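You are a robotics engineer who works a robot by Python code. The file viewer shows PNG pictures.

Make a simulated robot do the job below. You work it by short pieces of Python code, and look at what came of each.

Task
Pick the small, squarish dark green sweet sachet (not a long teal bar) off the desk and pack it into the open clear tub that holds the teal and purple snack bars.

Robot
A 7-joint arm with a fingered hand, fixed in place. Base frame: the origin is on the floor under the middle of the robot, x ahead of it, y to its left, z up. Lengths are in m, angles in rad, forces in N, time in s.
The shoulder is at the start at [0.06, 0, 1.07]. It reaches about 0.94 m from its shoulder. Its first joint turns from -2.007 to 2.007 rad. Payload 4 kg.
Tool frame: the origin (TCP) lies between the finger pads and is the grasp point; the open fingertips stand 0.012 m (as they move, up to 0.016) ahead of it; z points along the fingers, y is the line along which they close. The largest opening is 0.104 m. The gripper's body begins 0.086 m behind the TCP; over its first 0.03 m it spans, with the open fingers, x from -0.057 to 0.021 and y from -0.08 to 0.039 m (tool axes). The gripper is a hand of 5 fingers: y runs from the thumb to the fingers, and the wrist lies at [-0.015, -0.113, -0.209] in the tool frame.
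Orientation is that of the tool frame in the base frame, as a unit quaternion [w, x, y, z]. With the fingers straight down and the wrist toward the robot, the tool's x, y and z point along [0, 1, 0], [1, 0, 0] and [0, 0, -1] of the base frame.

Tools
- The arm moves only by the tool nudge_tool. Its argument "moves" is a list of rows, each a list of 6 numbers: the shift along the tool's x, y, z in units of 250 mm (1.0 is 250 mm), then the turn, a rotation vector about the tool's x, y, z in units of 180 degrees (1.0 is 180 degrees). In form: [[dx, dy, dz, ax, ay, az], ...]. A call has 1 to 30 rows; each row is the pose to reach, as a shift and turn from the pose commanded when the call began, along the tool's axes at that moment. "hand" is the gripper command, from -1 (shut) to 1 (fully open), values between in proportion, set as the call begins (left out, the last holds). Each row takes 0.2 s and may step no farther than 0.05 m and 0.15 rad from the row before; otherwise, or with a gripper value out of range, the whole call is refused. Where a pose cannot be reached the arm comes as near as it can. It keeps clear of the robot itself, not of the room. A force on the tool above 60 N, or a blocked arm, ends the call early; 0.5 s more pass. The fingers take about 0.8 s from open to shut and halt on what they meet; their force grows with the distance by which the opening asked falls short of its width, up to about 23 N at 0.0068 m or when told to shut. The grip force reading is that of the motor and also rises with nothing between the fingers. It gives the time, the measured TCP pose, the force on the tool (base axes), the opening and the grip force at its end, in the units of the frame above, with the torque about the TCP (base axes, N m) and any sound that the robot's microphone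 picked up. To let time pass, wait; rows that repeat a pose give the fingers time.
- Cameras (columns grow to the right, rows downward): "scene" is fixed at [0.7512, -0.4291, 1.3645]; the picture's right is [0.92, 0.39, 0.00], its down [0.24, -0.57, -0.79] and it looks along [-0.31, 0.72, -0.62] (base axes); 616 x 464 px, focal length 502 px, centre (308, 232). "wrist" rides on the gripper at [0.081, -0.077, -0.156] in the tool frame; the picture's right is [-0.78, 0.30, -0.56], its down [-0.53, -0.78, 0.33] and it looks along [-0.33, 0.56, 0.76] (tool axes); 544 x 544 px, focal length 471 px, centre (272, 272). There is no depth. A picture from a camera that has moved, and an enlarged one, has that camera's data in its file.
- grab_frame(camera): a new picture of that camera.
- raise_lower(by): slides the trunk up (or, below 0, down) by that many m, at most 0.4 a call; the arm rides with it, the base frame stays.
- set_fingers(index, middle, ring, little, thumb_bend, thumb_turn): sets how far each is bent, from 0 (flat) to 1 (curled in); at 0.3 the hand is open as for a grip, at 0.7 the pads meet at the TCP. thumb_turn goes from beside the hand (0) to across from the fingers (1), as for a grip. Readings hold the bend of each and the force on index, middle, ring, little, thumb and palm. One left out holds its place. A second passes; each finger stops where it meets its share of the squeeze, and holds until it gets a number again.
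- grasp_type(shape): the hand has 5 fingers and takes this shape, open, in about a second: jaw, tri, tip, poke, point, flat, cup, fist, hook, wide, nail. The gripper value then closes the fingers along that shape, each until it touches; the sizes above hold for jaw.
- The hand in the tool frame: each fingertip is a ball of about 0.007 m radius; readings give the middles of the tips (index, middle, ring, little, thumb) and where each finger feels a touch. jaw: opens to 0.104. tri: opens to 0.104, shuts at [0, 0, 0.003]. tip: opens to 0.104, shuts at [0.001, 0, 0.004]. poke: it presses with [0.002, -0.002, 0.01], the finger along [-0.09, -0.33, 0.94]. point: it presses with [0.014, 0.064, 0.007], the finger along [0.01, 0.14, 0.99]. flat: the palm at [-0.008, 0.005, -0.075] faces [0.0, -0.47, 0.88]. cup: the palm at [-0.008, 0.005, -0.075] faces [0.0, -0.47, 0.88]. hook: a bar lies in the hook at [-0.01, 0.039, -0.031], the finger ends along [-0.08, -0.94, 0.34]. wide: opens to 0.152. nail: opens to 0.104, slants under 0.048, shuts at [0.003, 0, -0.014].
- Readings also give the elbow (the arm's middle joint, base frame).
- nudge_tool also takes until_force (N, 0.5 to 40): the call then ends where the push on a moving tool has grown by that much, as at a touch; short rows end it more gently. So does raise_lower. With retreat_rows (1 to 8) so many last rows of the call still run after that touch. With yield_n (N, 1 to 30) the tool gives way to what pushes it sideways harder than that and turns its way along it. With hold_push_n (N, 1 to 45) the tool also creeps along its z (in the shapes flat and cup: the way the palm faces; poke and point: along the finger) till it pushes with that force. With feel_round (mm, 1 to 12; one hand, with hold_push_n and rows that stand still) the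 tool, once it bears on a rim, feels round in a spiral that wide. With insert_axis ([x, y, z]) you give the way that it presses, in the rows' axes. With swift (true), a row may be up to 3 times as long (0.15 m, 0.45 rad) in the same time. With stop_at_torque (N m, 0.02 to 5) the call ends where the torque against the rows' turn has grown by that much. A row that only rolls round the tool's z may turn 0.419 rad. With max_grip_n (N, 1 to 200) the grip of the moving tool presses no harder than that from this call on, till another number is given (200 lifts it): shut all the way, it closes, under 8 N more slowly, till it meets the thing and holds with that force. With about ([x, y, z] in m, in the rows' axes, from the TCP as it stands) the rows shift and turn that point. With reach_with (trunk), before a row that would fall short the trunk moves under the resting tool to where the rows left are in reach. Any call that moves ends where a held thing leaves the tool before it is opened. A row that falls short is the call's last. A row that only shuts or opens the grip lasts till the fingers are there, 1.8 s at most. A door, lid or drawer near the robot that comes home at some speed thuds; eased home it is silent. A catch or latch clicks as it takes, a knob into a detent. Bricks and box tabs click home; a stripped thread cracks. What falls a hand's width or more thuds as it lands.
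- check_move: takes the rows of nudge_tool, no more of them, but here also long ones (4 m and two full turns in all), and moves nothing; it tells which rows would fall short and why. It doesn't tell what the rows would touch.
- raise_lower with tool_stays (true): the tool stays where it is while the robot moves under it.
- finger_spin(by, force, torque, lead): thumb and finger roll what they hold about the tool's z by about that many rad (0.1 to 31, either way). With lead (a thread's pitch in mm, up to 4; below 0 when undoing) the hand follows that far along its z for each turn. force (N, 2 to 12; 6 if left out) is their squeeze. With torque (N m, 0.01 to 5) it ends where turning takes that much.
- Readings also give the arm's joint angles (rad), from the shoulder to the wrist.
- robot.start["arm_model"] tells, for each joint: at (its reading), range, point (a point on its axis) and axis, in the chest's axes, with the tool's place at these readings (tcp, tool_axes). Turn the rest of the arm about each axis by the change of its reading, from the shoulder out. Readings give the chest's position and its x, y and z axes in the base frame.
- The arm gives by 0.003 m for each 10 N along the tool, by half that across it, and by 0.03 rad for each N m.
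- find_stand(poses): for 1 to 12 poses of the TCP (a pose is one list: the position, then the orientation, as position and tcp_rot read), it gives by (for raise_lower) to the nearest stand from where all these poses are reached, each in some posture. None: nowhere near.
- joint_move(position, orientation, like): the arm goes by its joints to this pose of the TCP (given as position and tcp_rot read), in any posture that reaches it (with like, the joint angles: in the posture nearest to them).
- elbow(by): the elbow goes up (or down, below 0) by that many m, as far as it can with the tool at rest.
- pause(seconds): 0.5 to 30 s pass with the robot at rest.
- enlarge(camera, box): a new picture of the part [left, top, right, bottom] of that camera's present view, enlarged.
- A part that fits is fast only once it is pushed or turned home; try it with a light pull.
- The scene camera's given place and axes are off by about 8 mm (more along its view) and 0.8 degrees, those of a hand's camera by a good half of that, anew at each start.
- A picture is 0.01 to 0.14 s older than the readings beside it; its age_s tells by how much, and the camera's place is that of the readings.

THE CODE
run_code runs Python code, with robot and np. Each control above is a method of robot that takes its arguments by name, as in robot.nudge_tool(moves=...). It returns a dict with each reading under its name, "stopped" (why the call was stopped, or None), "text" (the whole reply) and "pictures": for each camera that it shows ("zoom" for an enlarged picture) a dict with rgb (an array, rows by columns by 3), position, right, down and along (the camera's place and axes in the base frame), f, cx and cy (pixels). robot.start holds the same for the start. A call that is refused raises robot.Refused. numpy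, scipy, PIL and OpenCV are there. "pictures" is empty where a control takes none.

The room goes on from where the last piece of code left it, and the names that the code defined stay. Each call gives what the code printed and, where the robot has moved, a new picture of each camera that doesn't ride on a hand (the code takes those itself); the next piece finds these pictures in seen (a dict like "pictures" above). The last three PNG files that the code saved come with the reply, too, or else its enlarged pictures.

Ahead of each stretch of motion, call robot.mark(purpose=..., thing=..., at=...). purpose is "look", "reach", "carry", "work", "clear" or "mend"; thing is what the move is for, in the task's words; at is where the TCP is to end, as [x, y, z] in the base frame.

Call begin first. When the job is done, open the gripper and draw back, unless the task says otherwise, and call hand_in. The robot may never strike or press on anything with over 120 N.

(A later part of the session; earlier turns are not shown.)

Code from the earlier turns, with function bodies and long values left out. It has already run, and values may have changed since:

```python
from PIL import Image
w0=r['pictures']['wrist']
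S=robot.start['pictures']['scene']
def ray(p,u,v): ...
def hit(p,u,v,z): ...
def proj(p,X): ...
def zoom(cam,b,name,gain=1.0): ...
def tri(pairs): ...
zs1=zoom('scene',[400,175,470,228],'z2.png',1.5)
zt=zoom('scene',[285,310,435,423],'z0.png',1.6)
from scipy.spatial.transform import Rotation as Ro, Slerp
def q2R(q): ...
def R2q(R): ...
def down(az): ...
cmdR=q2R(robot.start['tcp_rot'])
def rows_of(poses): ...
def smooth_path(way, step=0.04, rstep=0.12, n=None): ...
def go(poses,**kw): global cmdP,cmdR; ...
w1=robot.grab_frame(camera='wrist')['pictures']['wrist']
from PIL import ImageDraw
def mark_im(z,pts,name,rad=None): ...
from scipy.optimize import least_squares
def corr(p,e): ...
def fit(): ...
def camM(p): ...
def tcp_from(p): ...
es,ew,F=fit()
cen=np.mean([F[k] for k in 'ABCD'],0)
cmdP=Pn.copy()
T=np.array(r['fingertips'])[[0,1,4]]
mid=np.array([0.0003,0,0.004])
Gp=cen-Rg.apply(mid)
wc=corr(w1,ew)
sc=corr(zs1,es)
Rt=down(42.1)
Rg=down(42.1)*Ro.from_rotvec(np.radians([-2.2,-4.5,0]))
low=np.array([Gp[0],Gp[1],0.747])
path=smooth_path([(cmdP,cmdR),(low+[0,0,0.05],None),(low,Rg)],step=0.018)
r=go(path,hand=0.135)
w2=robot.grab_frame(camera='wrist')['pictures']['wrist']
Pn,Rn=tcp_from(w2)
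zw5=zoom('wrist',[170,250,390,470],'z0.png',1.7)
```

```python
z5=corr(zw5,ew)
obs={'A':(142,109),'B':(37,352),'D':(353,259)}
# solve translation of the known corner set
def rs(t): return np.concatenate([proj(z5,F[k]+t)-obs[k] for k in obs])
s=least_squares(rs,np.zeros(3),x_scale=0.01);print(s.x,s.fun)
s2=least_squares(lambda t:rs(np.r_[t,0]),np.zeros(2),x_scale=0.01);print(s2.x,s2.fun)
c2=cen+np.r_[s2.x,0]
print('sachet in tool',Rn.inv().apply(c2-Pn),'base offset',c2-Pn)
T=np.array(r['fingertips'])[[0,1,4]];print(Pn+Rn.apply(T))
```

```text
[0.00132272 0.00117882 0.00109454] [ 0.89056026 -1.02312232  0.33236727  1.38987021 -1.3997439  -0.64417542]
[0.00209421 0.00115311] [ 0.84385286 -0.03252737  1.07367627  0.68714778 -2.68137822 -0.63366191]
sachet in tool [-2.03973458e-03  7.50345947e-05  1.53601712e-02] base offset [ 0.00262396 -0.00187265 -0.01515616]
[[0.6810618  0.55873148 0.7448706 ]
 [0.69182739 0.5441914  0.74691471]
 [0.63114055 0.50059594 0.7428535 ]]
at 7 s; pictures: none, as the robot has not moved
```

```python
Rg2=down(42.1)*Ro.from_rotvec(np.radians([-1.0,-2.5,0]))
sl=Slerp([0,1],Ro.concatenate([cmdR,Rg2]))
p0=cmdP.copy()
dz=[0.003,0.0055,0.0075,0.009,0.0102,0.0114,0.0126,0.0138,0.015,0.0162,0.0174]
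path=[(p0+np.array([0.001,-0.001,0])*min(1,(i+1)/3)-[0,0,d],sl(min(1,(i+1)/3))) for i,d in enumerate(dz)]
r=go(path,until_force=2.0)
zw6=zoom('wrist',[170,250,390,470],'z0.png',1.7)
zs4=zoom('scene',[400,165,480,225],'z1.png',1.7)
T=np.array(r['fingertips'])[[0,1,4]];print(np.array(r['position'])+q2R(r['tcp_rot']).apply(T))
```

```text
time_s: 8.9
position: [0.6627, 0.5242, 0.7425]
tcp_rot: [0.025, 0.405, 0.914, -0.001]
force: [0.4, 0.8, 1.3]
torque: [0.0, 0.01, -0.01]
width: 0.0582
finger_force: 0.1
shape: tri
bend: [0.47, 0.48, 0.95, 0.96, 0.48, 1.0]
finger forces: [0.0, 0.1, 0.0, 0.1, 0.4, 0.0]
fingertips: [[0.0092, 0.0375, 0.0043], [-0.0089, 0.0357, 0.0035], [-0.0248, -0.0069, -0.0553], [-0.0355, -0.0076, -0.0618], [0.0007, -0.0368, 0.0024]]
touch: [-, -, -, -, [0.0036, -0.0422, 0.0121]]
joint angles: [-0.639, 1.588, 0.398, 0.335, -0.529, 0.581, 0.093]
elbow: [0.3412, 0.2083, 1.0639]
joints allow a turn about the tool's z of: [0.524, -0.175]
trunk travel left (down, up): [-0.65, 0.34]
chest position: [0.0014, 0.0018, 1.0698]
chest axes: [[1.0, 0.0, -0.0019], [0.0, 1.0, -0.0022], [0.0019, 0.0022, 1.0]]
stopped in row 5: the force on the tool changed by as much as was asked; the commanded pose now lies on the row's line, as far along as the tool got
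[[0.68448576 0.55611405 0.7384683 ]
 [0.69525716 0.54152355 0.74007594]
 [0.63509316 0.49993694 0.73939255]]
at 9 s; pictures: scene, z0.png, z1.png
```

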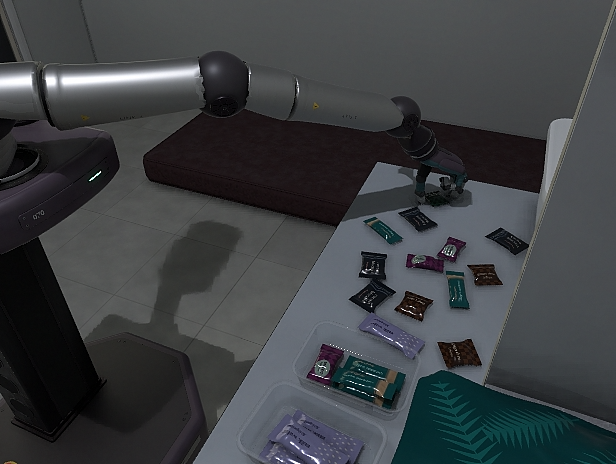

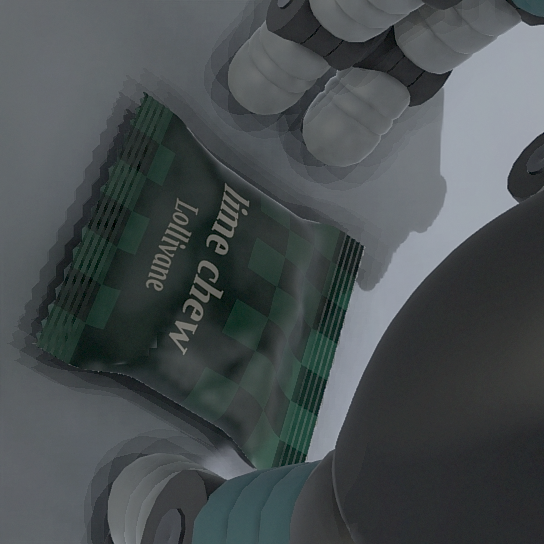

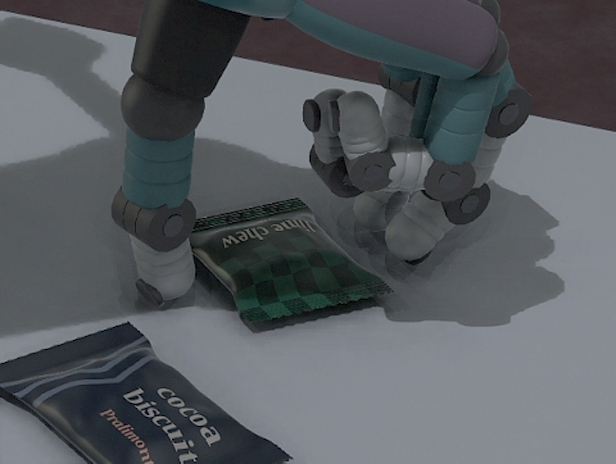

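```python
r=go([(cmdP,cmdR)],hand=-1,max_grip_n=7,hold_push_n=2)
zw7=zoom('wrist',[170,250,390,470],'z0.png',1.7)
zs5=zoom('scene',[400,165,480,225],'z1.png',1.7)
T=np.array(r['fingertips'])[[0,1,4]];print(np.array(r['position'])+q2R(r['tcp_rot']).apply(T))
```

```text
time_s: 10.9
position: [0.6659, 0.5249, 0.7435]
tcp_rot: [0.025, 0.406, 0.914, 0.001]
force: [1.3, 0.4, 4.9]
torque: [0.02, -0.01, -0.01]
width: 0.005
finger_force: 0.0
shape: tri
bend: [0.67, 0.67, 0.95, 0.96, 0.66, 1.0]
finger forces: [0.1, 0.0, 0.0, 0.0, 0.0, 0.0]
fingertips: [[0.0085, 0.0069, 0.0048], [-0.009, 0.0102, 0.0045], [-0.0248, -0.0069, -0.0553], [-0.0355, -0.0076, -0.0618], [-0.0002, -0.0158, 0.0036]]
joint angles: [-0.639, 1.593, 0.401, 0.319, -0.527, 0.586, 0.084]
elbow: [0.3433, 0.2096, 1.0638]
joints allow a turn about the tool's z of: [0.524, -0.175]
trunk travel left (down, up): [-0.65, 0.34]
chest position: [0.0011, 0.0016, 1.0699]
chest axes: [[1.0, 0.0, -0.0017], [0.0, 1.0, -0.002], [0.0017, 0.002, 1.0]]
[[0.66554972 0.53574205 0.73847734]
 [0.67969649 0.52498292 0.73963479]
 [0.65448576 0.51408963 0.73956415]]
at 12 s; pictures: scene, z0.png, z1.png
```

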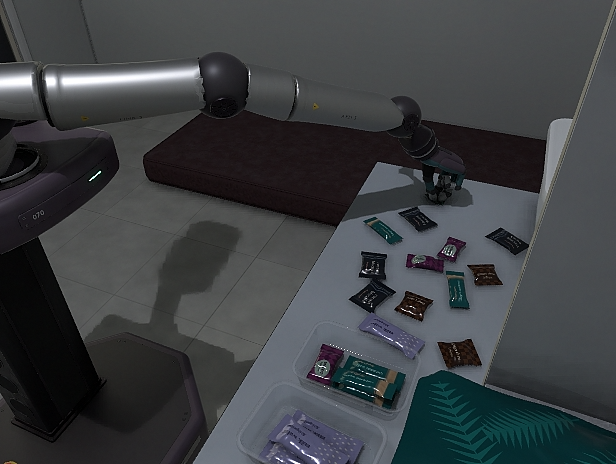

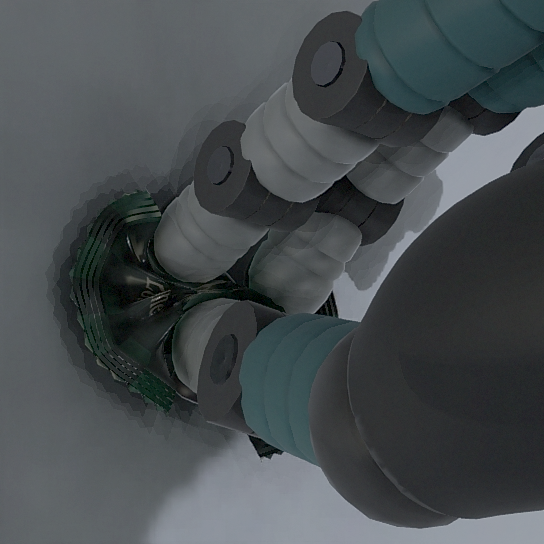

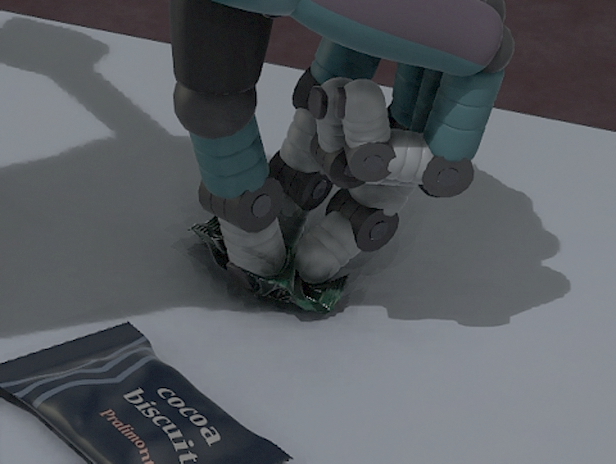

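```python
robot.mark(purpose='carry',thing='dark green sweet sachet',at=[0.64,0.012,0.775])
cmdP=np.array(r['position']);cmdR=q2R(r['tcp_rot']);p0=cmdP.copy()
path=[(p0+np.array([-0.002*i/6,-0.002*i/6,d]),cmdR) for i,d in enumerate([0.004,0.010,0.018,0.028,0.040,0.05])]
r=go(path)
zw8=zoom('wrist',[170,250,390,470],'z0.png',1.7)
zs6=zoom('scene',[395,145,485,225],'z1.png',1.7)
```

```text
time_s: 13.6
position: [0.6632, 0.5229, 0.7907]
tcp_rot: [0.025, 0.406, 0.914, 0.001]
force: [0.3, -0.2, 0.5]
torque: [-0.03, 0.02, 0.04]
width: 0.0001
finger_force: 7.0
shape: tri
bend: [0.7, 0.71, 1.0, 1.0, 0.7, 1.0]
finger forces: [0.0, 0.0, 0.0, 0.0, 0.0, 0.0]
fingertips: [[0.0097, 0.0017, 0.0042], [-0.0092, 0.0042, 0.0033], [-0.0256, -0.0035, -0.0663], [-0.0369, -0.0055, -0.0713], [-0.0014, -0.0102, 0.0047]]
joint angles: [-0.616, 1.456, 0.377, 0.473, -0.529, 0.583, 0.127]
elbow: [0.3425, 0.1978, 1.1119]
joints allow a turn about the tool's z of: [0.698, -0.349]
trunk travel left (down, up): [-0.65, 0.34]
chest position: [0.0014, 0.0017, 1.0699]
chest axes: [[1.0, 0.0, -0.0019], [0.0, 1.0, -0.0022], [0.0019, 0.0022, 1.0]]
at 14 s; pictures: scene, z0.png, z1.png
```

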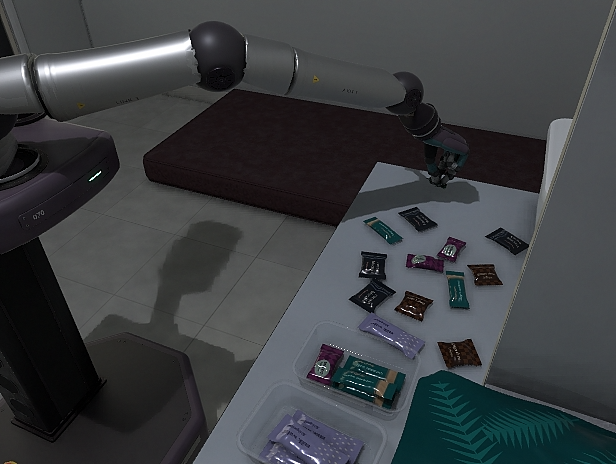

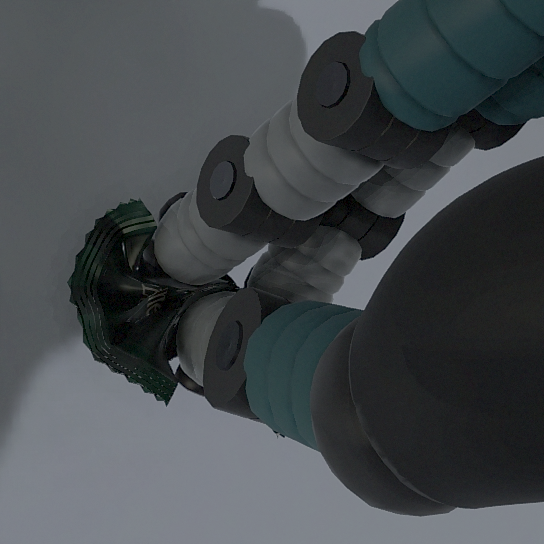

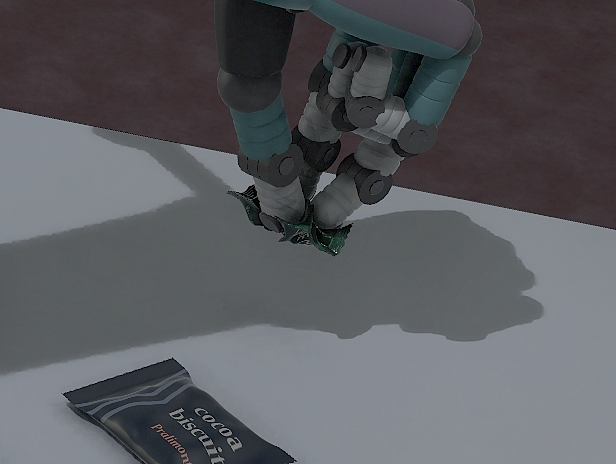

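```python
ztc=corr(zt,es)
for z in (0.76,0.77,0.78):
    Q=np.array([hit(ztc,*uv,z) for uv in [(140,25),(575,180),(490,450),(10,262)]]);print(z,Q[:,:2].round(3).tolist(),Q.mean(0).round(3))
print('toffee',[hit(ztc,*uv,0.738)[:2].round(3).tolist() for uv in [(153,140),(243,168),(183,312),(88,279)]])
print('far teal',[hit(ztc,*uv,0.737)[:2].round(3).tolist() for uv in [(263,186),(498,263),(470,340)]])
print('top teal',[hit(ztc,*uv,0.748)[:2].round(3).tolist() for uv in [(222,235),(461,302),(442,367),(190,288)]])
print('near teal',[hit(ztc,*uv,0.737)[:2].round(3).tolist() for uv in [(190,332),(432,408)]])
above=np.array([0.640,0.018,0.83])
Rp=down(0)
path=smooth_path([(cmdP,cmdR),(np.array([0.65,0.49,0.87]),None),(np.array([0.63,0.08,0.90]),None),(above,Rp)],step=0.04)
print(len(path),robot.check_move(moves=rows_of(path+[(above-[0,0,0.07],Rp)]))['text'])
```

```text
0.76 [[0.556, 0.081], [0.73, 0.071], [0.727, -0.046], [0.554, -0.038]] [0.642 0.017 0.76 ]
0.77 [[0.559, 0.073], [0.73, 0.063], [0.728, -0.052], [0.558, -0.045]] [0.644 0.01  0.77 ]
0.78 [[0.563, 0.065], [0.73, 0.054], [0.728, -0.058], [0.561, -0.051]] [0.646 0.002 0.78 ]
toffee [[0.575, 0.047], [0.611, 0.048], [0.613, -0.02], [0.576, -0.02]]
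far teal [[0.621, 0.043], [0.711, 0.043], [0.709, 0.008]]
top teal [[0.617, 0.009], [0.703, 0.014], [0.704, -0.014], [0.614, -0.017]]
near teal [[0.618, -0.026], [0.704, -0.023]]
18 every row is in reach
fingertips at the last pose, as now bent (base frame): [[0.639, 0.028, 0.753], [0.641, 0.009, 0.752], [0.634, -0.007, 0.823], [0.633, -0.019, 0.828], [0.627, 0.017, 0.753]]
at 14 s; pictures: scene
```

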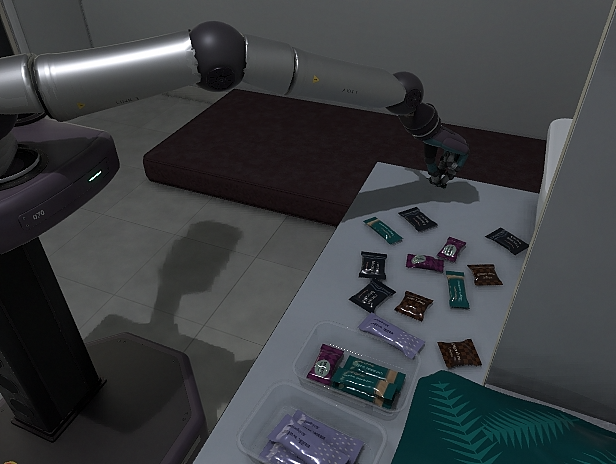

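```python
above=np.array([0.624,0.018,0.815])
path=smooth_path([(cmdP,cmdR),(np.array([0.65,0.49,0.87]),None),(np.array([0.62,0.06,0.90]),None),(above,Rp)],step=0.04)
robot.mark(purpose='carry',thing='dark green sweet sachet',at=[0.624,0.018,0.765])
r=go(path)
w3=robot.grab_frame(camera='wrist')['pictures']['wrist']
Image.fromarray((255*(w3['rgb']/255.)**(1/1.6)).astype(np.uint8)).resize((1088,1088),Image.LANCZOS).save('z0.png')
zs7=zoom('scene',[270,270,450,420],'z1.png',1.7)
```

```text
time_s: 18.9
position: [0.6229, 0.0189, 0.8139]
tcp_rot: [0.0, 0.707, 0.707, -0.002]
force: [0.5, 0.9, 0.0]
torque: [0.02, 0.01, 0.0]
width: 0.0001
finger_force: 6.9
shape: tri
bend: [0.7, 0.7, 1.0, 1.0, 0.7, 1.0]
finger forces: [0.0, 0.0, 0.0, 0.1, 0.0, 0.0]
fingertips: [[0.0088, 0.0023, 0.0034], [-0.0082, 0.0049, 0.0055], [-0.0256, -0.0035, -0.0663], [-0.0369, -0.0055, -0.0713], [-0.0021, -0.0097, 0.0039]]
joint angles: [-0.051, 0.803, -0.056, 1.744, -0.442, -0.054, 0.471]
elbow: [0.3131, 0.0129, 1.3125]
joints allow a turn about the tool's z of: [3.142, -3.316]
trunk travel left (down, up): [-0.65, 0.34]
chest position: [0.0009, 0.0013, 1.0699]
chest axes: [[1.0, 0.0, -0.0018], [0.0, 1.0, -0.0007], [0.0018, 0.0007, 1.0]]
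at 19 s; pictures: scene, z0.png, z1.png
```

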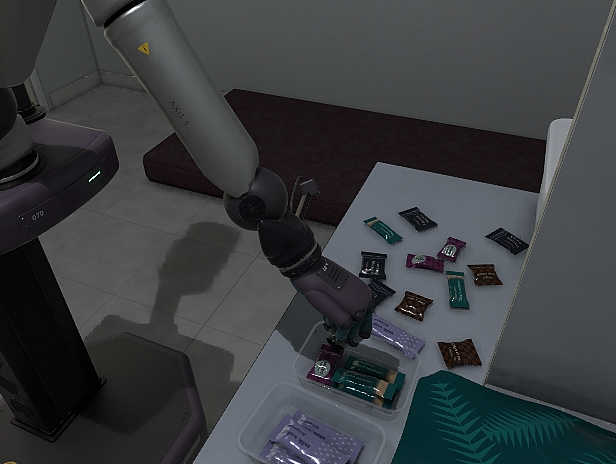

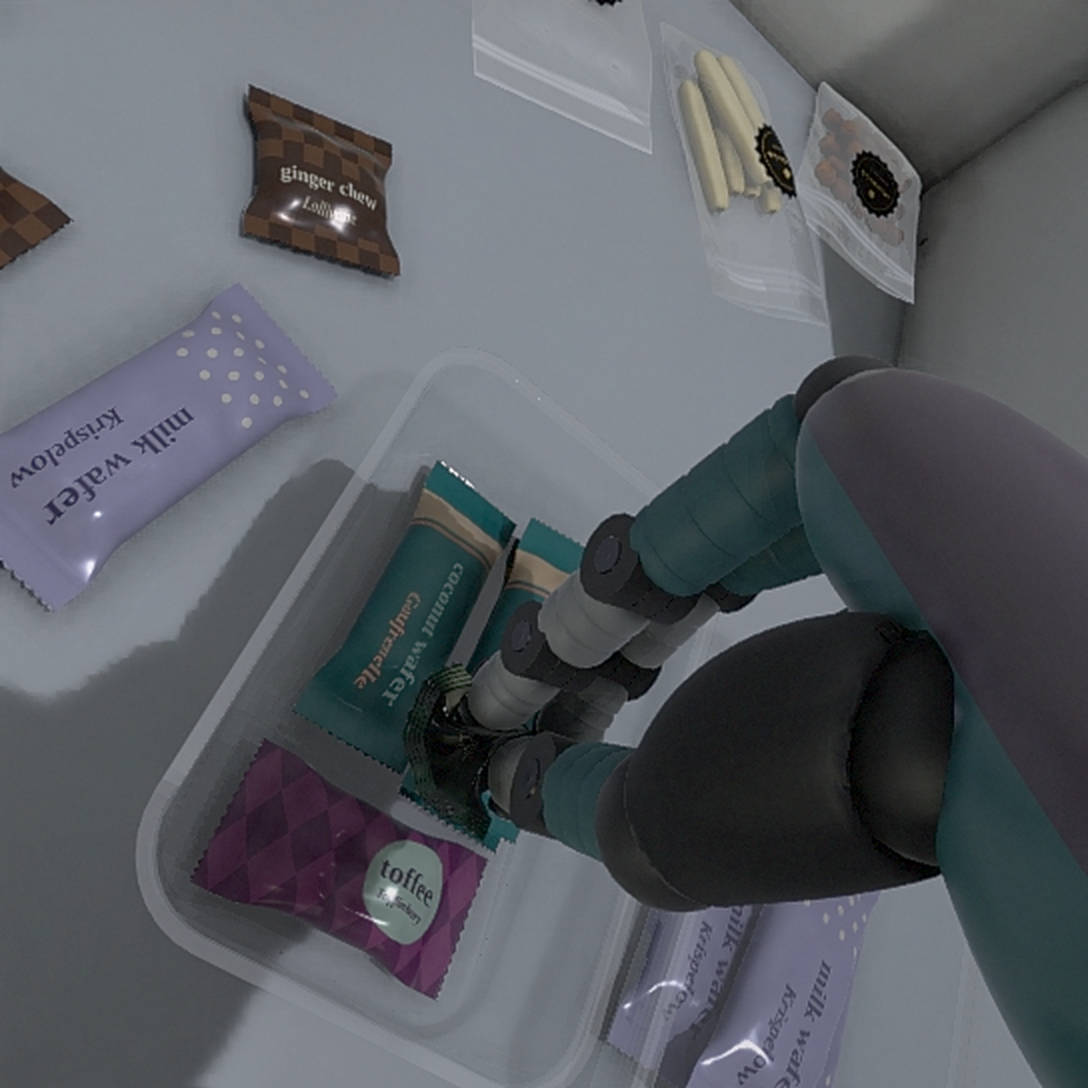

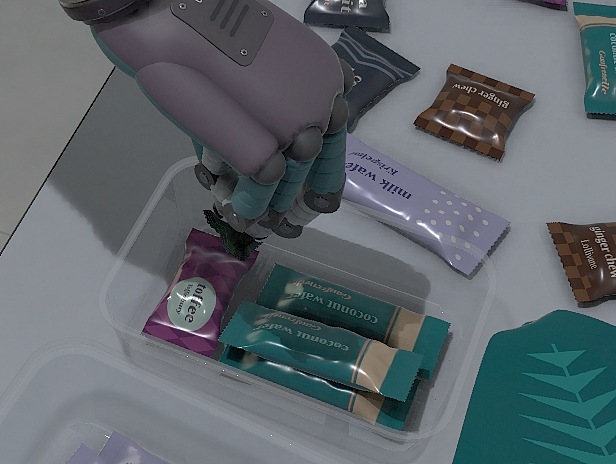

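```python
w3c=corr(w3,ew)
for n,a,b in [('tof++',(243,168),(263,742)),('tof-+',(153,140),(191,880)),('tof--',(88,279),(437,998)),('tof logo',(153,238),(402,892)),('far teal -+',(263,186),(294,711)),('far teal ++',(498,263),(438,461)),('far teal r',(282,229),(390,700)),('top teal -+',(222,235),(400,791)),('top teal ++',(461,302),(532,518)),('top teal --',(190,288),(495,850)),('rim -+',(160,46),(143,850)),('rim ++',(548,208),(462,348))]:
    X,e=tri([(ztc,*a),(w3c,b[0]/2,b[1]/2)]);print(n,X.round(4),round(e[0],4))
```

```text
tof++ [0.6129 0.0489 0.7378] 0.0018
tof-+ [0.5776 0.0484 0.7381] 0.0028
tof-- [ 0.578  -0.0192  0.7376] 0.002
tof logo [0.5949 0.0024 0.7434] 0.0023
far teal -+ [0.623  0.045  0.7368] 0.0026
far teal ++ [0.7118 0.0422 0.7391] 0.0012
far teal r [0.6365 0.0252 0.7421] 0.0022
top teal -+ [0.617  0.0133 0.743 ] 0.0017
top teal ++ [0.7049 0.0121 0.752 ] 0.0015
top teal -- [ 0.6147 -0.0155  0.7472] 0.0012
rim -+ [0.5736 0.0662 0.7714] 0.0031
rim ++ [0.7265 0.0556 0.7652] 0.0047
at 19 s; pictures: none, as the robot has not moved
```

```python
place=np.array([0.625,0.020,0.762])
robot.mark(purpose='carry',thing='dark green sweet sachet',at=[float(x) for x in place])
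path=smooth_path([(cmdP,cmdR),(place,Rp)],n=6)
r=go(path)
zw9=zoom('wrist',[110,220,400,510],'z0.png',1.7)
zs8=zoom('scene',[280,300,440,420],'z1.png',1.7)
```

```text
time_s: 20.6
position: [0.6225, 0.0199, 0.7609]
tcp_rot: [0.0, 0.707, 0.707, -0.002]
force: [0.1, -0.4, 0.6]
torque: [0.01, 0.0, -0.01]
width: 0.0001
finger_force: 7.3
shape: tri
bend: [0.7, 0.7, 1.0, 1.0, 0.7, 1.0]
finger forces: [0.0, 0.0, 0.0, 0.1, 0.0, 0.1]
fingertips: [[0.0088, 0.0023, 0.0034], [-0.0082, 0.0049, 0.0055], [-0.0256, -0.0035, -0.0663], [-0.0369, -0.0055, -0.0713], [-0.0021, -0.0097, 0.0039]]
joint angles: [-0.127, 0.941, -0.152, 1.714, -0.447, -0.169, 0.541]
elbow: [0.3425, 0.0378, 1.2748]
joints allow a turn about the tool's z of: [3.142, -0.349]
trunk travel left (down, up): [-0.65, 0.34]
chest position: [0.0026, 0.0005, 1.0707]
chest axes: [[1.0, 0.0, -0.0018], [0.0, 1.0, -0.0008], [0.0018, 0.0008, 1.0]]
at 22 s; pictures: scene, z0.png, z1.png
```

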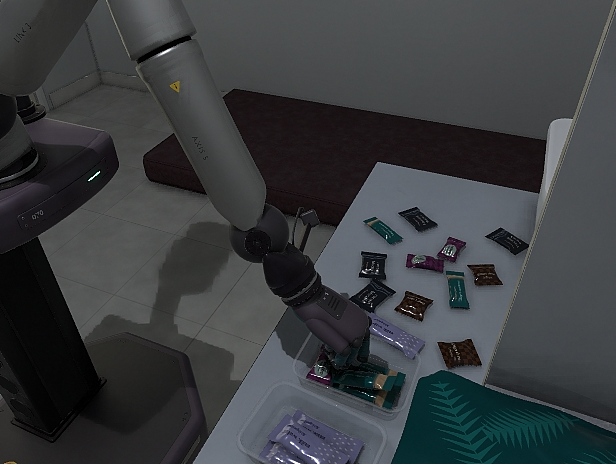

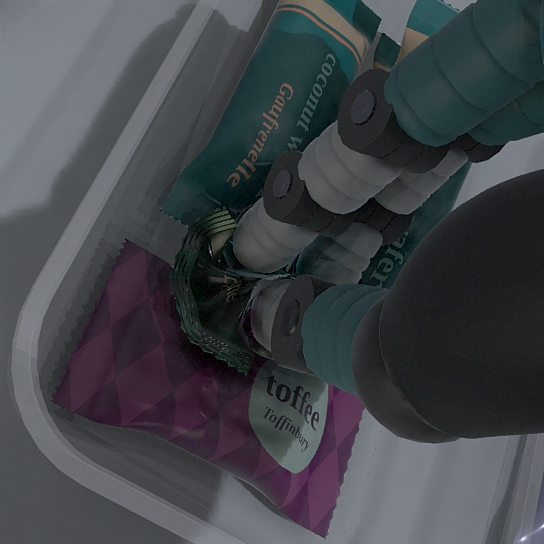

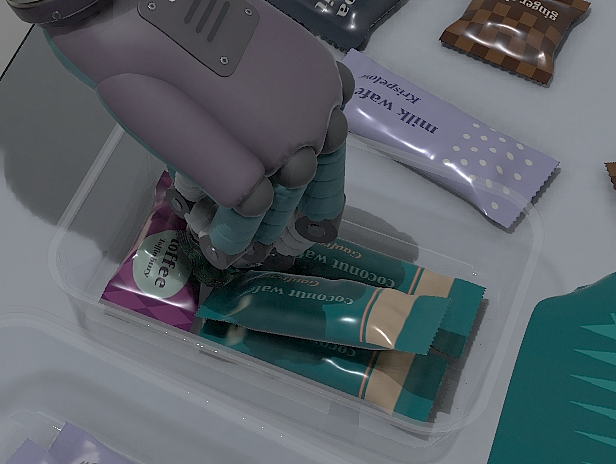

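```python
robot.mark(purpose='clear',thing='dark green sweet sachet',at=[0.62,0.02,0.83])
p0=cmdP.copy()
path=[(p0+[0,0,d],Rp) for d in (0.002,0.004,0.006,0.009,0.016,0.028,0.045,0.06,0.068)]
r=go(path,hand=0.1)
w4=robot.grab_frame(camera='wrist')['pictures']['wrist']
zw10=zoom('wrist',[40,200,380,540],'z0.png',1.7)
zs9=zoom('scene',[280,300,440,420],'z1.png',1.7)
```

```text
time_s: 25.2
position: [0.6221, 0.0197, 0.8247]
tcp_rot: [0.0, 0.707, 0.707, -0.002]
force: [-0.4, 0.0, -0.4]
torque: [-0.01, 0.0, -0.01]
width: 0.0567
finger_force: 0.0
shape: tri
bend: [0.48, 0.48, 0.95, 0.96, 0.48, 1.0]
finger forces: [0.0, 0.1, 0.0, 0.0, 0.0, 0.0]
fingertips: [[0.0085, 0.0364, 0.0044], [-0.0092, 0.0352, 0.0042], [-0.0251, -0.0064, -0.0567], [-0.0359, -0.0079, -0.0621], [0.0002, -0.0353, 0.0034]]
joint angles: [-0.045, 0.771, -0.044, 1.752, -0.496, -0.03, 0.522]
elbow: [0.3051, 0.0116, 1.3208]
joints allow a turn about the tool's z of: [3.142, -3.316]
trunk travel left (down, up): [-0.65, 0.34]
chest position: [0.0025, 0.0004, 1.0707]
chest axes: [[1.0, 0.0, -0.0017], [0.0, 1.0, -0.0007], [0.0017, 0.0007, 1.0]]
at 27 s; pictures: scene, z0.png, z1.png
```

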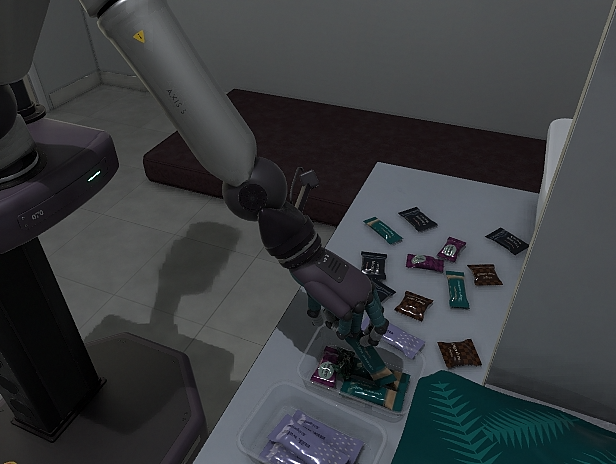

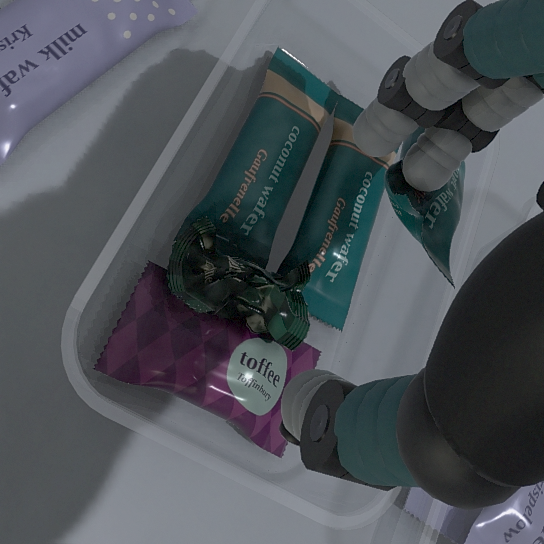

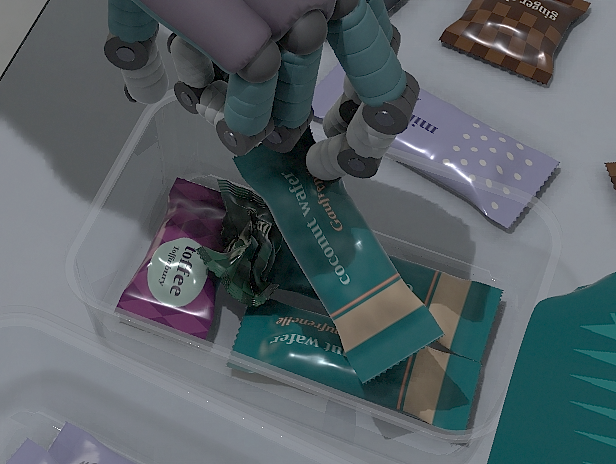

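```python
zw11=zoom('wrist',[240,240,360,400],'z0.png',1.9)
zs10=zoom('scene',[330,318,410,403],'z1.png',1.9)
R=q2R(r['tcp_rot']);P=np.array(r['position'])
tips=[P+R.apply(t) for t in r['fingertips']];print(np.round(tips,4))
print([proj(corr(zs10,es),t).round() for t in tips])
print([proj(corr(zw11,ew),t).round() for t in tips])
```

```text
[[ 0.6585  0.0282  0.8202]
 [ 0.6573  0.0105  0.8204]
 [ 0.6159 -0.0052  0.8815]
 [ 0.6144 -0.016   0.8869]
 [ 0.5868  0.0199  0.8214]]
[array([328.,  87.]), array([303., 136.]), array([133., -34.]), array([112., -20.]), array([54., 27.])]
[array([201., 136.]), array([301., 214.]), array([716., 483.]), array([840., 544.]), array([ 67., 704.])]
at 32 s; pictures: z0.png, z1.png
```

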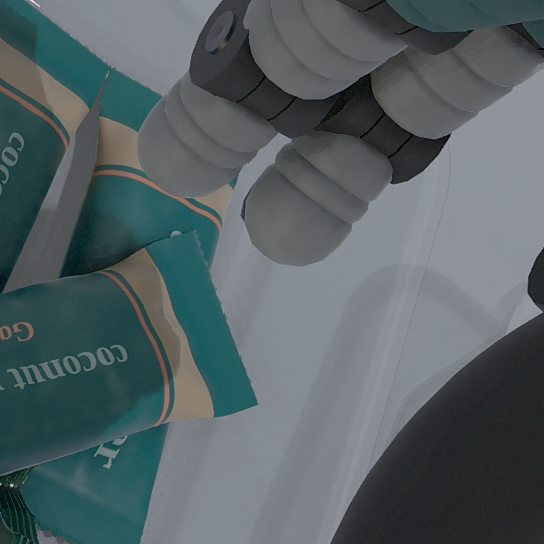

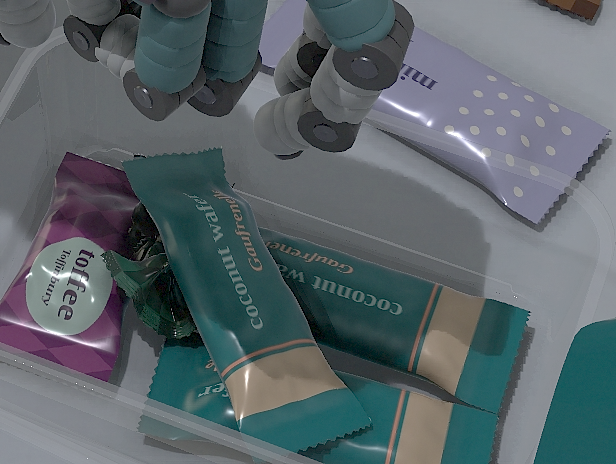

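```python
w5=robot.grab_frame(camera='wrist')['pictures']['wrist']
zw12=zoom('wrist',[60,210,360,510],'z0.png',1.9)
zs11=zoom('scene',[300,320,420,420],'z1.png',1.9)
```

```text
at 32 s; pictures: z0.png, z1.png
```

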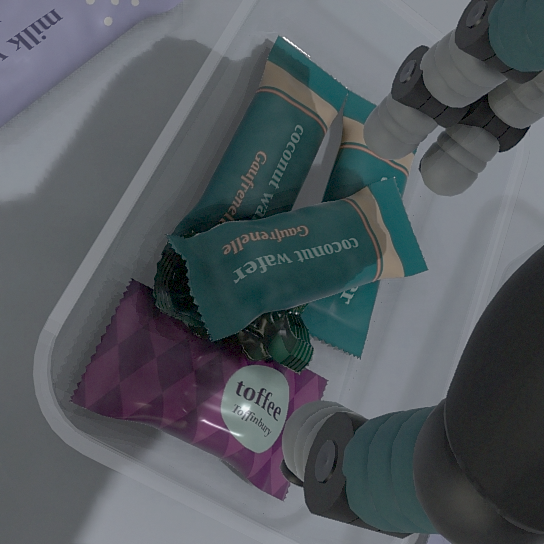

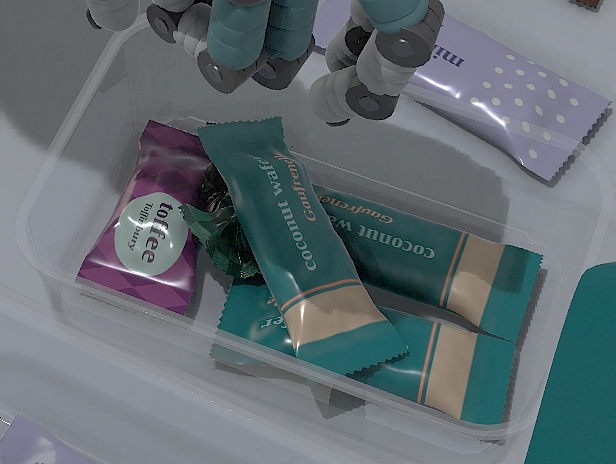

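```python
a_=corr(zs11,es);b_=corr(zw12,ew)
K={}
for n,a,b in [('L-',(197,128),(214,341)),('L+',(281,117),(168,237)),('R+',(409,352),(394,178)),('R-',(331,392),(428,269)),('c',(311,266),(352,243)),('r',(263,162),(238,274)),
 ('near teal --',(213,360),(361,359)),('far teal ++',(544,254),(279,37)),('tof-+',(148,121),(72,402)),('tof--',(78,277),(286,499)),('green',(183,205),(278,368))]:
    X,e=tri([(a_,*a),(b_,*b)]);K[n]=X;print(n,X.round(4),round(e[0],4))
L=(K['L-']+K['L+'])/2;Rr=(K['R-']+K['R+'])/2;d=Rr-L
print(L,Rr,(L+Rr)/2,np.linalg.norm(d),np.degrees(np.arctan2(d[1],d[0])),np.degrees(np.arcsin(d[2]/np.linalg.norm(d))))
```

```text
L- [0.6063 0.0291 0.7655] 0.0021
L+ [0.6278 0.0505 0.7568] 0.0019
R+ [ 0.69   -0.0123  0.7473] 0.0021
R- [ 0.6701 -0.0356  0.7467] 0.0005
c [ 0.655  -0.0014  0.7576] 0.0022
r [0.6283 0.0289 0.759 ] 0.0014
near teal -- [ 0.6334 -0.0298  0.7345] 0.0017
far teal ++ [0.7184 0.0444 0.7382] 0.0013
tof-+ [0.583  0.048  0.7362] 0.0025
tof-- [ 0.5846 -0.0198  0.7377] 0.002
green [0.6106 0.0057 0.7565] 0.0023
[0.61706255 0.03982412 0.76111972] [ 0.6800667  -0.02393445  0.74699795] [0.64856462 0.00794483 0.75405884] 0.09074196025011419 -45.34099046883768 -8.953079500897
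at 32 s; pictures: none, as the robot has not moved
```

```python
Sc=corr(S,es)
def draw_rays(p,name):
    pc=corr(p,ew)
    im=Image.fromarray((255*(p['rgb']/255.)**(1/1.8)).astype(np.uint8)).resize((1088,1088),Image.LANCZOS);d=ImageDraw.Draw(im)
    for uv,col in [((420,378),'red'),((443,370),'yellow'),((393,462),'cyan')]:
        for z in np.arange(0.74,1.2,0.04):
            X=hit(Sc,*uv,z)
            if (X-pc['position'])@pc['along']>0.02:
                u,v=proj(pc,X)*2; d.ellipse([u-4,v-4,u+4,v+4],fill=col); d.text((u+5,v),f'{z:.2f}',fill=col)
    im.save(name)
draw_rays(w0,'z0.png');draw_rays(w5,'z1.png')
for uv in [(420,378),(393,462)]:
    print([hit(Sc,*uv,z).round(3).tolist() for z in (0.8,0.9,1.0,1.05,1.1)])
print(hit(a_,245,282,0.742),hit(b_,310,370,0.745),hit(b_,312,340,0.742))
```

```text
[[0.733, -0.004, 0.8], [0.737, -0.079, 0.9], [0.741, -0.155, 1.0], [0.743, -0.193, 1.05], [0.745, -0.23, 1.1]]
[[0.73, -0.128, 0.8], [0.734, -0.182, 0.9], [0.739, -0.235, 1.0], [0.741, -0.262, 1.05], [0.743, -0.289, 1.1]]
[ 0.63325744 -0.00524703  0.742     ] [ 0.62028048 -0.00832502  0.745     ] [ 0.6296805  -0.00678008  0.742     ]
at 32 s; pictures: z0.png, z1.png
```

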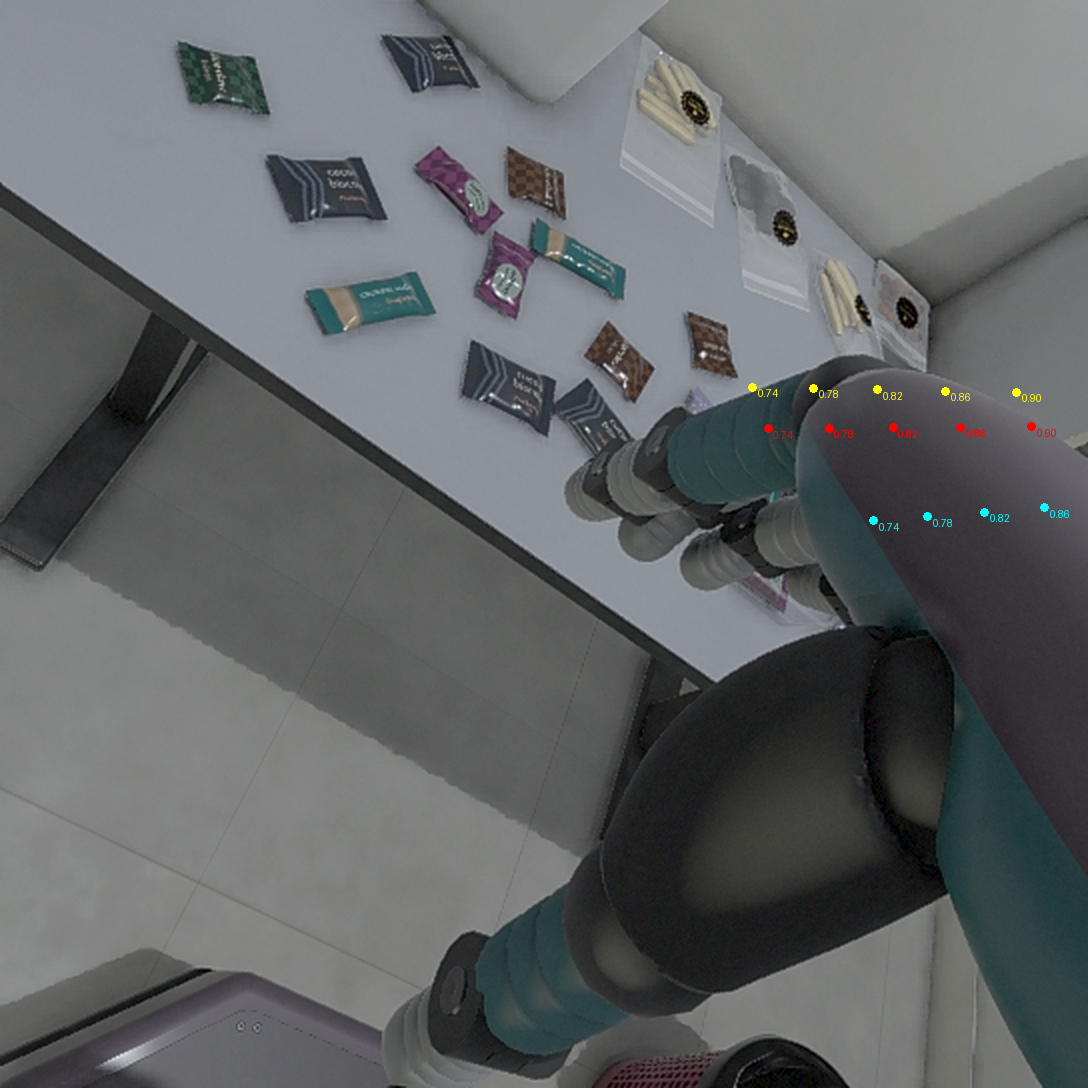

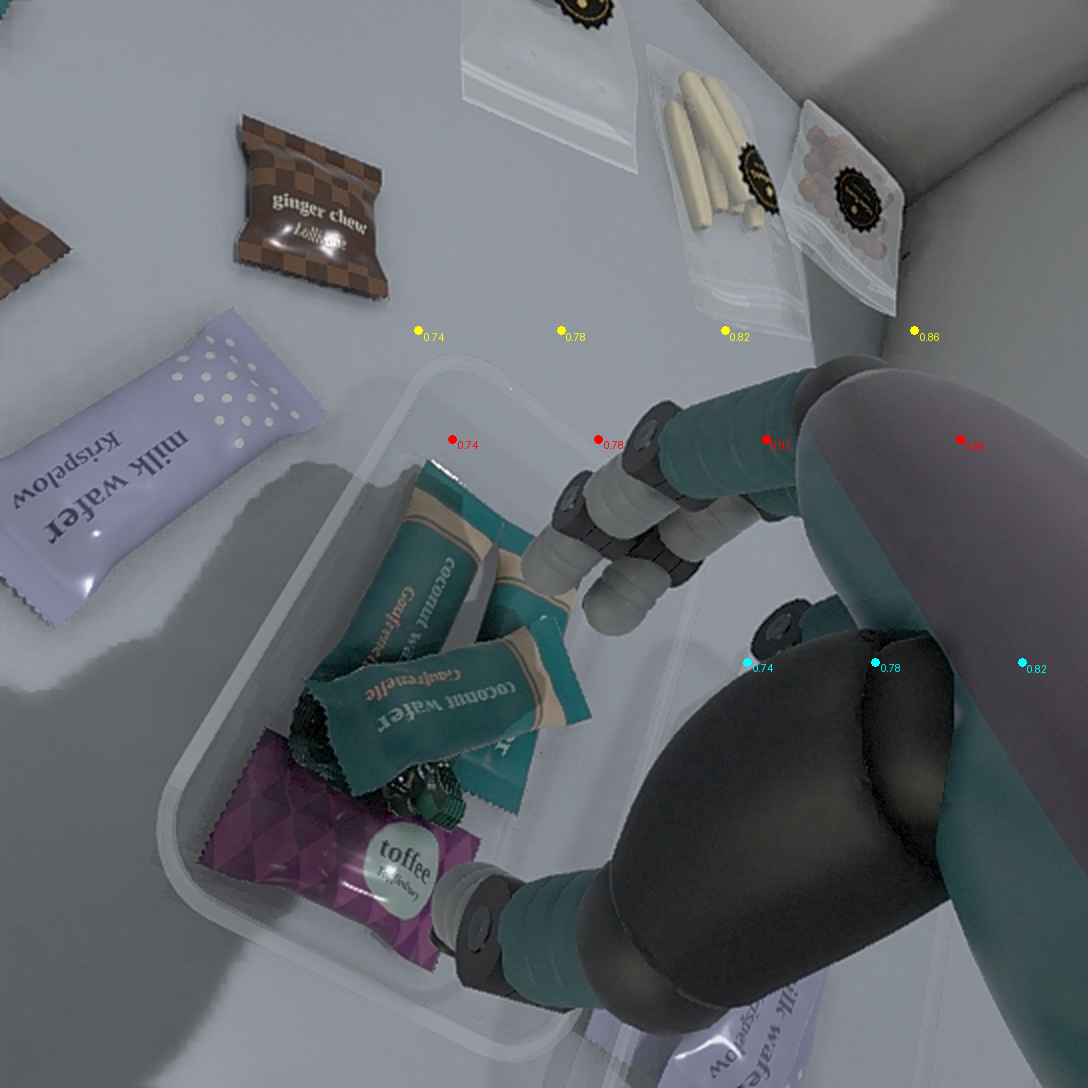

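```python
Pn,Rn=tcp_from(w5);print(Pn,cmdP)
cmdP=Pn.copy()
ax=d/np.linalg.norm(d);Bc=(L+Rr)/2
Gb=Bc+0.009*ax;Gb[2]=0.7585;print(Gb)
Rb=down(44.7)*Ro.from_rotvec(np.radians([0,0,0]))
stop=Gb+[0,0,0.012]
path=smooth_path([(cmdP,cmdR),(Gb+[0,0,0.06],None),(stop,Rb)],step=0.02,rstep=0.11)
Re=down(88)*Ro.from_rotvec(np.radians([0,-9,0]))
print(Re.apply([-0.015,-0.113,-0.209]),Re.apply([1,0,0]))
print(len(path),robot.check_move(moves=rows_of(path+[(Gb,Rb),([0.677,0,0.766],Re),([0.677,0,0.759],Re),([0.66,0,0.85],Re)]))['text'])
```

```text
[0.62025705 0.0206057  0.8255315 ] [0.625 0.02  0.83 ]
[0.65481352 0.00162111 0.7585    ]
[-0.02181223 -0.11230718  0.20877338] [-0.98708667  0.03446983 -0.15643447]
10 every row is in reach
fingertips at the last pose, as now bent (base frame): [[0.656, 0.036, 0.846], [0.673, 0.035, 0.849], [0.678, -0.008, 0.911], [0.688, -0.01, 0.918], [0.662, -0.037, 0.849]]
at 32 s; pictures: scene
```

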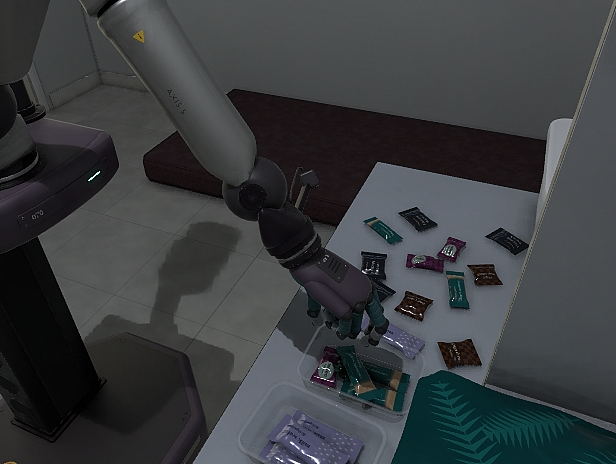

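```python
cmdP=np.array([0.6215,0.020,0.825])
path=smooth_path([(cmdP,cmdR),(Gb+[0,0,0.06],None),(stop,Rb)],step=0.02,rstep=0.11)
robot.mark(purpose='mend',thing='teal snack bar in the tub',at=[float(x) for x in Gb])
r=go(path,hand=-0.14)
w6=robot.grab_frame(camera='wrist')['pictures']['wrist'];print(tcp_from(w6)[0])
zw13=zoom('wrist',[100,210,400,510],'z0.png',1.9)
zs12=zoom('scene',[300,320,420,420],'z1.png',1.9)
R=q2R(r['tcp_rot']);P=np.array(r['position'])
tips=[P+R.apply(t) for t in r['fingertips']];print(np.round(tips,4))
print({k:proj(corr(zw13,ew),v).round() for k,v in K.items()})
```

```text
time_s: 34.5
position: [0.6559, 0.002, 0.7723]
tcp_rot: [-0.001, 0.386, 0.922, 0.002]
force: [0.4, -0.1, 0.4]
torque: [0.01, 0.01, 0.0]
width: 0.044
finger_force: 0.0
shape: tri
bend: [0.53, 0.53, 0.95, 0.96, 0.53, 1.0]
finger forces: [0.1, 0.0, 0.0, 0.1, 0.0, 0.0]
fingertips: [[0.0089, 0.0291, 0.0036], [-0.0089, 0.0296, 0.0037], [-0.0251, -0.0065, -0.0553], [-0.0375, -0.0082, -0.0604], [0.0002, -0.0307, 0.0023]]
joint angles: [0.763, 1.37, 1.042, 1.386, -0.881, 0.506, -0.548]
elbow: [0.3096, -0.2361, 1.1401]
joints allow a turn about the tool's z of: [3.316, -1.571]
trunk travel left (down, up): [-0.65, 0.34]
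chest position: [0.0026, 0.0002, 1.0705]
chest axes: [[1.0, 0.0, -0.0019], [0.0, 1.0, 0.0002], [0.0019, -0.0002, 1.0]]
[0.65386051 0.0015268  0.77312196]
[[ 0.6704  0.0288  0.7688]
 [ 0.6832  0.0164  0.7687]
 [ 0.6689 -0.0207  0.8275]
 [ 0.6764 -0.0307  0.8325]
 [ 0.6339 -0.0194  0.7699]]
{'L-': array([ 56., 220.]), 'L+': array([107., 113.]), 'R+': array([381., 304.]), 'R-': array([356., 421.]), 'c': array([284., 299.]), 'r': array([143., 202.]), 'near teal --': array([200., 463.]), 'far teal ++': array([362.,  99.]), 'tof-+': array([-124.,  196.]), 'tof--': array([-21., 521.]), 'green': array([ 97., 336.])}
at 35 s; pictures: scene, z0.png, z1.png
```

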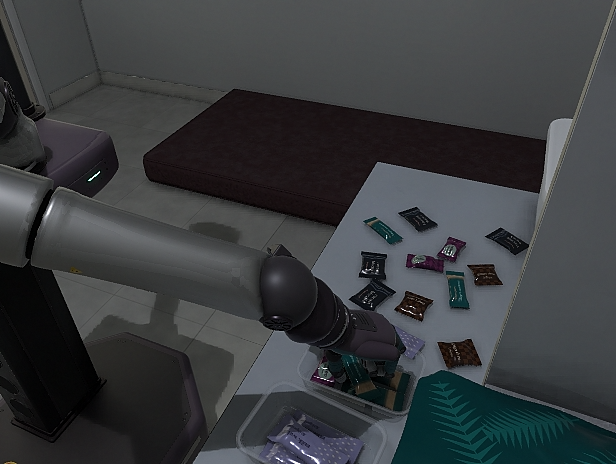

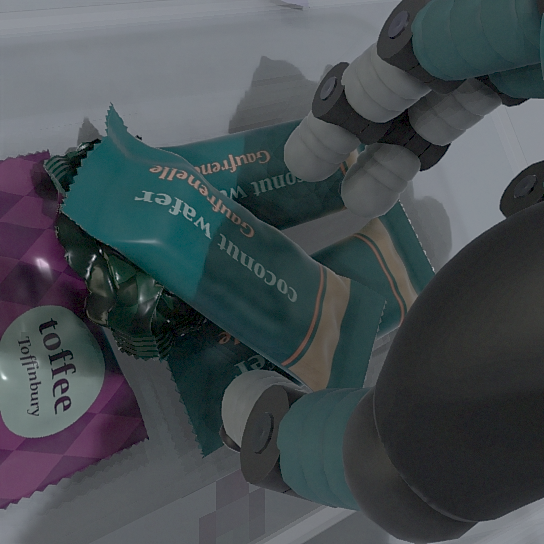

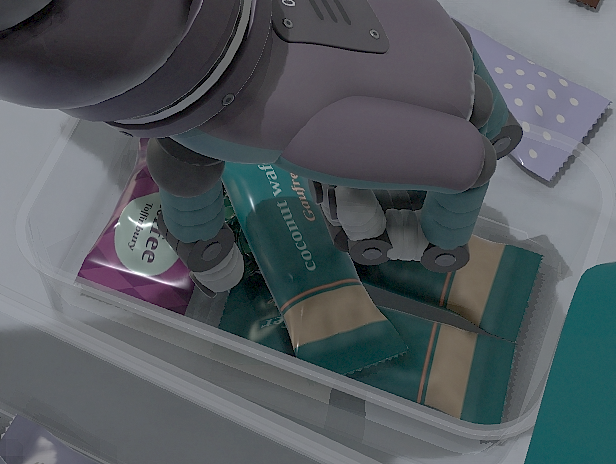

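```python
p0=cmdP.copy();sh=Rb.apply([0,0.002,0])
r=go([(p0+sh*f+[0,0,-0.0135*f],Rb) for f in (0.35,0.7,0.92,1)])
if r['stopped'] is None:
    r=go([(cmdP,cmdR)]*2,hand=-0.61)
zw14=zoom('wrist',[100,210,400,510],'z0.png',1.9)
zs13=zoom('scene',[300,320,420,420],'z1.png',1.9)
```

```text
time_s: 35.6
position: [0.6573, 0.0032, 0.7584]
tcp_rot: [-0.001, 0.387, 0.922, 0.001]
force: [-0.3, -0.8, 0.9]
torque: [-0.01, 0.02, 0.05]
width: 0.044
finger_force: 0.0
shape: tri
bend: [0.53, 0.53, 0.95, 0.96, 0.53, 1.0]
finger forces: [0.0, 0.0, 0.1, 0.1, 0.0, 0.1]
fingertips: [[0.0089, 0.0291, 0.0036], [-0.0089, 0.0296, 0.0037], [-0.0251, -0.0065, -0.0553], [-0.0375, -0.0082, -0.0604], [0.0002, -0.0307, 0.0023]]
joint angles: [0.747, 1.395, 1.028, 1.368, -0.887, 0.489, -0.555]
elbow: [0.3133, -0.2331, 1.132]
joints allow a turn about the tool's z of: [3.316, -1.571]
trunk travel left (down, up): [-0.65, 0.34]
chest position: [0.0026, 0.0002, 1.0705]
chest axes: [[1.0, 0.0, -0.002], [0.0, 1.0, 0.0002], [0.002, -0.0002, 1.0]]
time_s: 37.3
position: [0.6573, 0.0031, 0.7583]
tcp_rot: [-0.001, 0.387, 0.922, 0.002]
force: [-0.6, -0.8, -0.3]
mean force: [-0.18, 0.03, -0.17]
torque: [0.02, -0.01, 0.0]
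width: 0.0164
finger_force: 1.3
shape: tri
bend: [0.67, 0.66, 1.0, 1.0, 0.64, 1.0]
finger forces: [0.0, 0.0, 0.0, 0.1, 0.0, 0.1]
fingertips: [[0.0076, 0.0122, 0.0027], [-0.0084, 0.0149, 0.0034], [-0.0254, -0.0052, -0.0633], [-0.0364, -0.0068, -0.0685], [0.0007, -0.0131, 0.0022]]
joint angles: [0.747, 1.395, 1.026, 1.368, -0.887, 0.489, -0.555]
elbow: [0.3133, -0.2331, 1.132]
joints allow a turn about the tool's z of: [3.316, -1.571]
trunk travel left (down, up): [-0.65, 0.34]
chest position: [0.0026, 0.0002, 1.0705]
chest axes: [[1.0, 0.0, -0.0019], [0.0, 1.0, 0.0002], [0.0019, -0.0002, 1.0]]
at 39 s; pictures: scene, z0.png, z1.png
```

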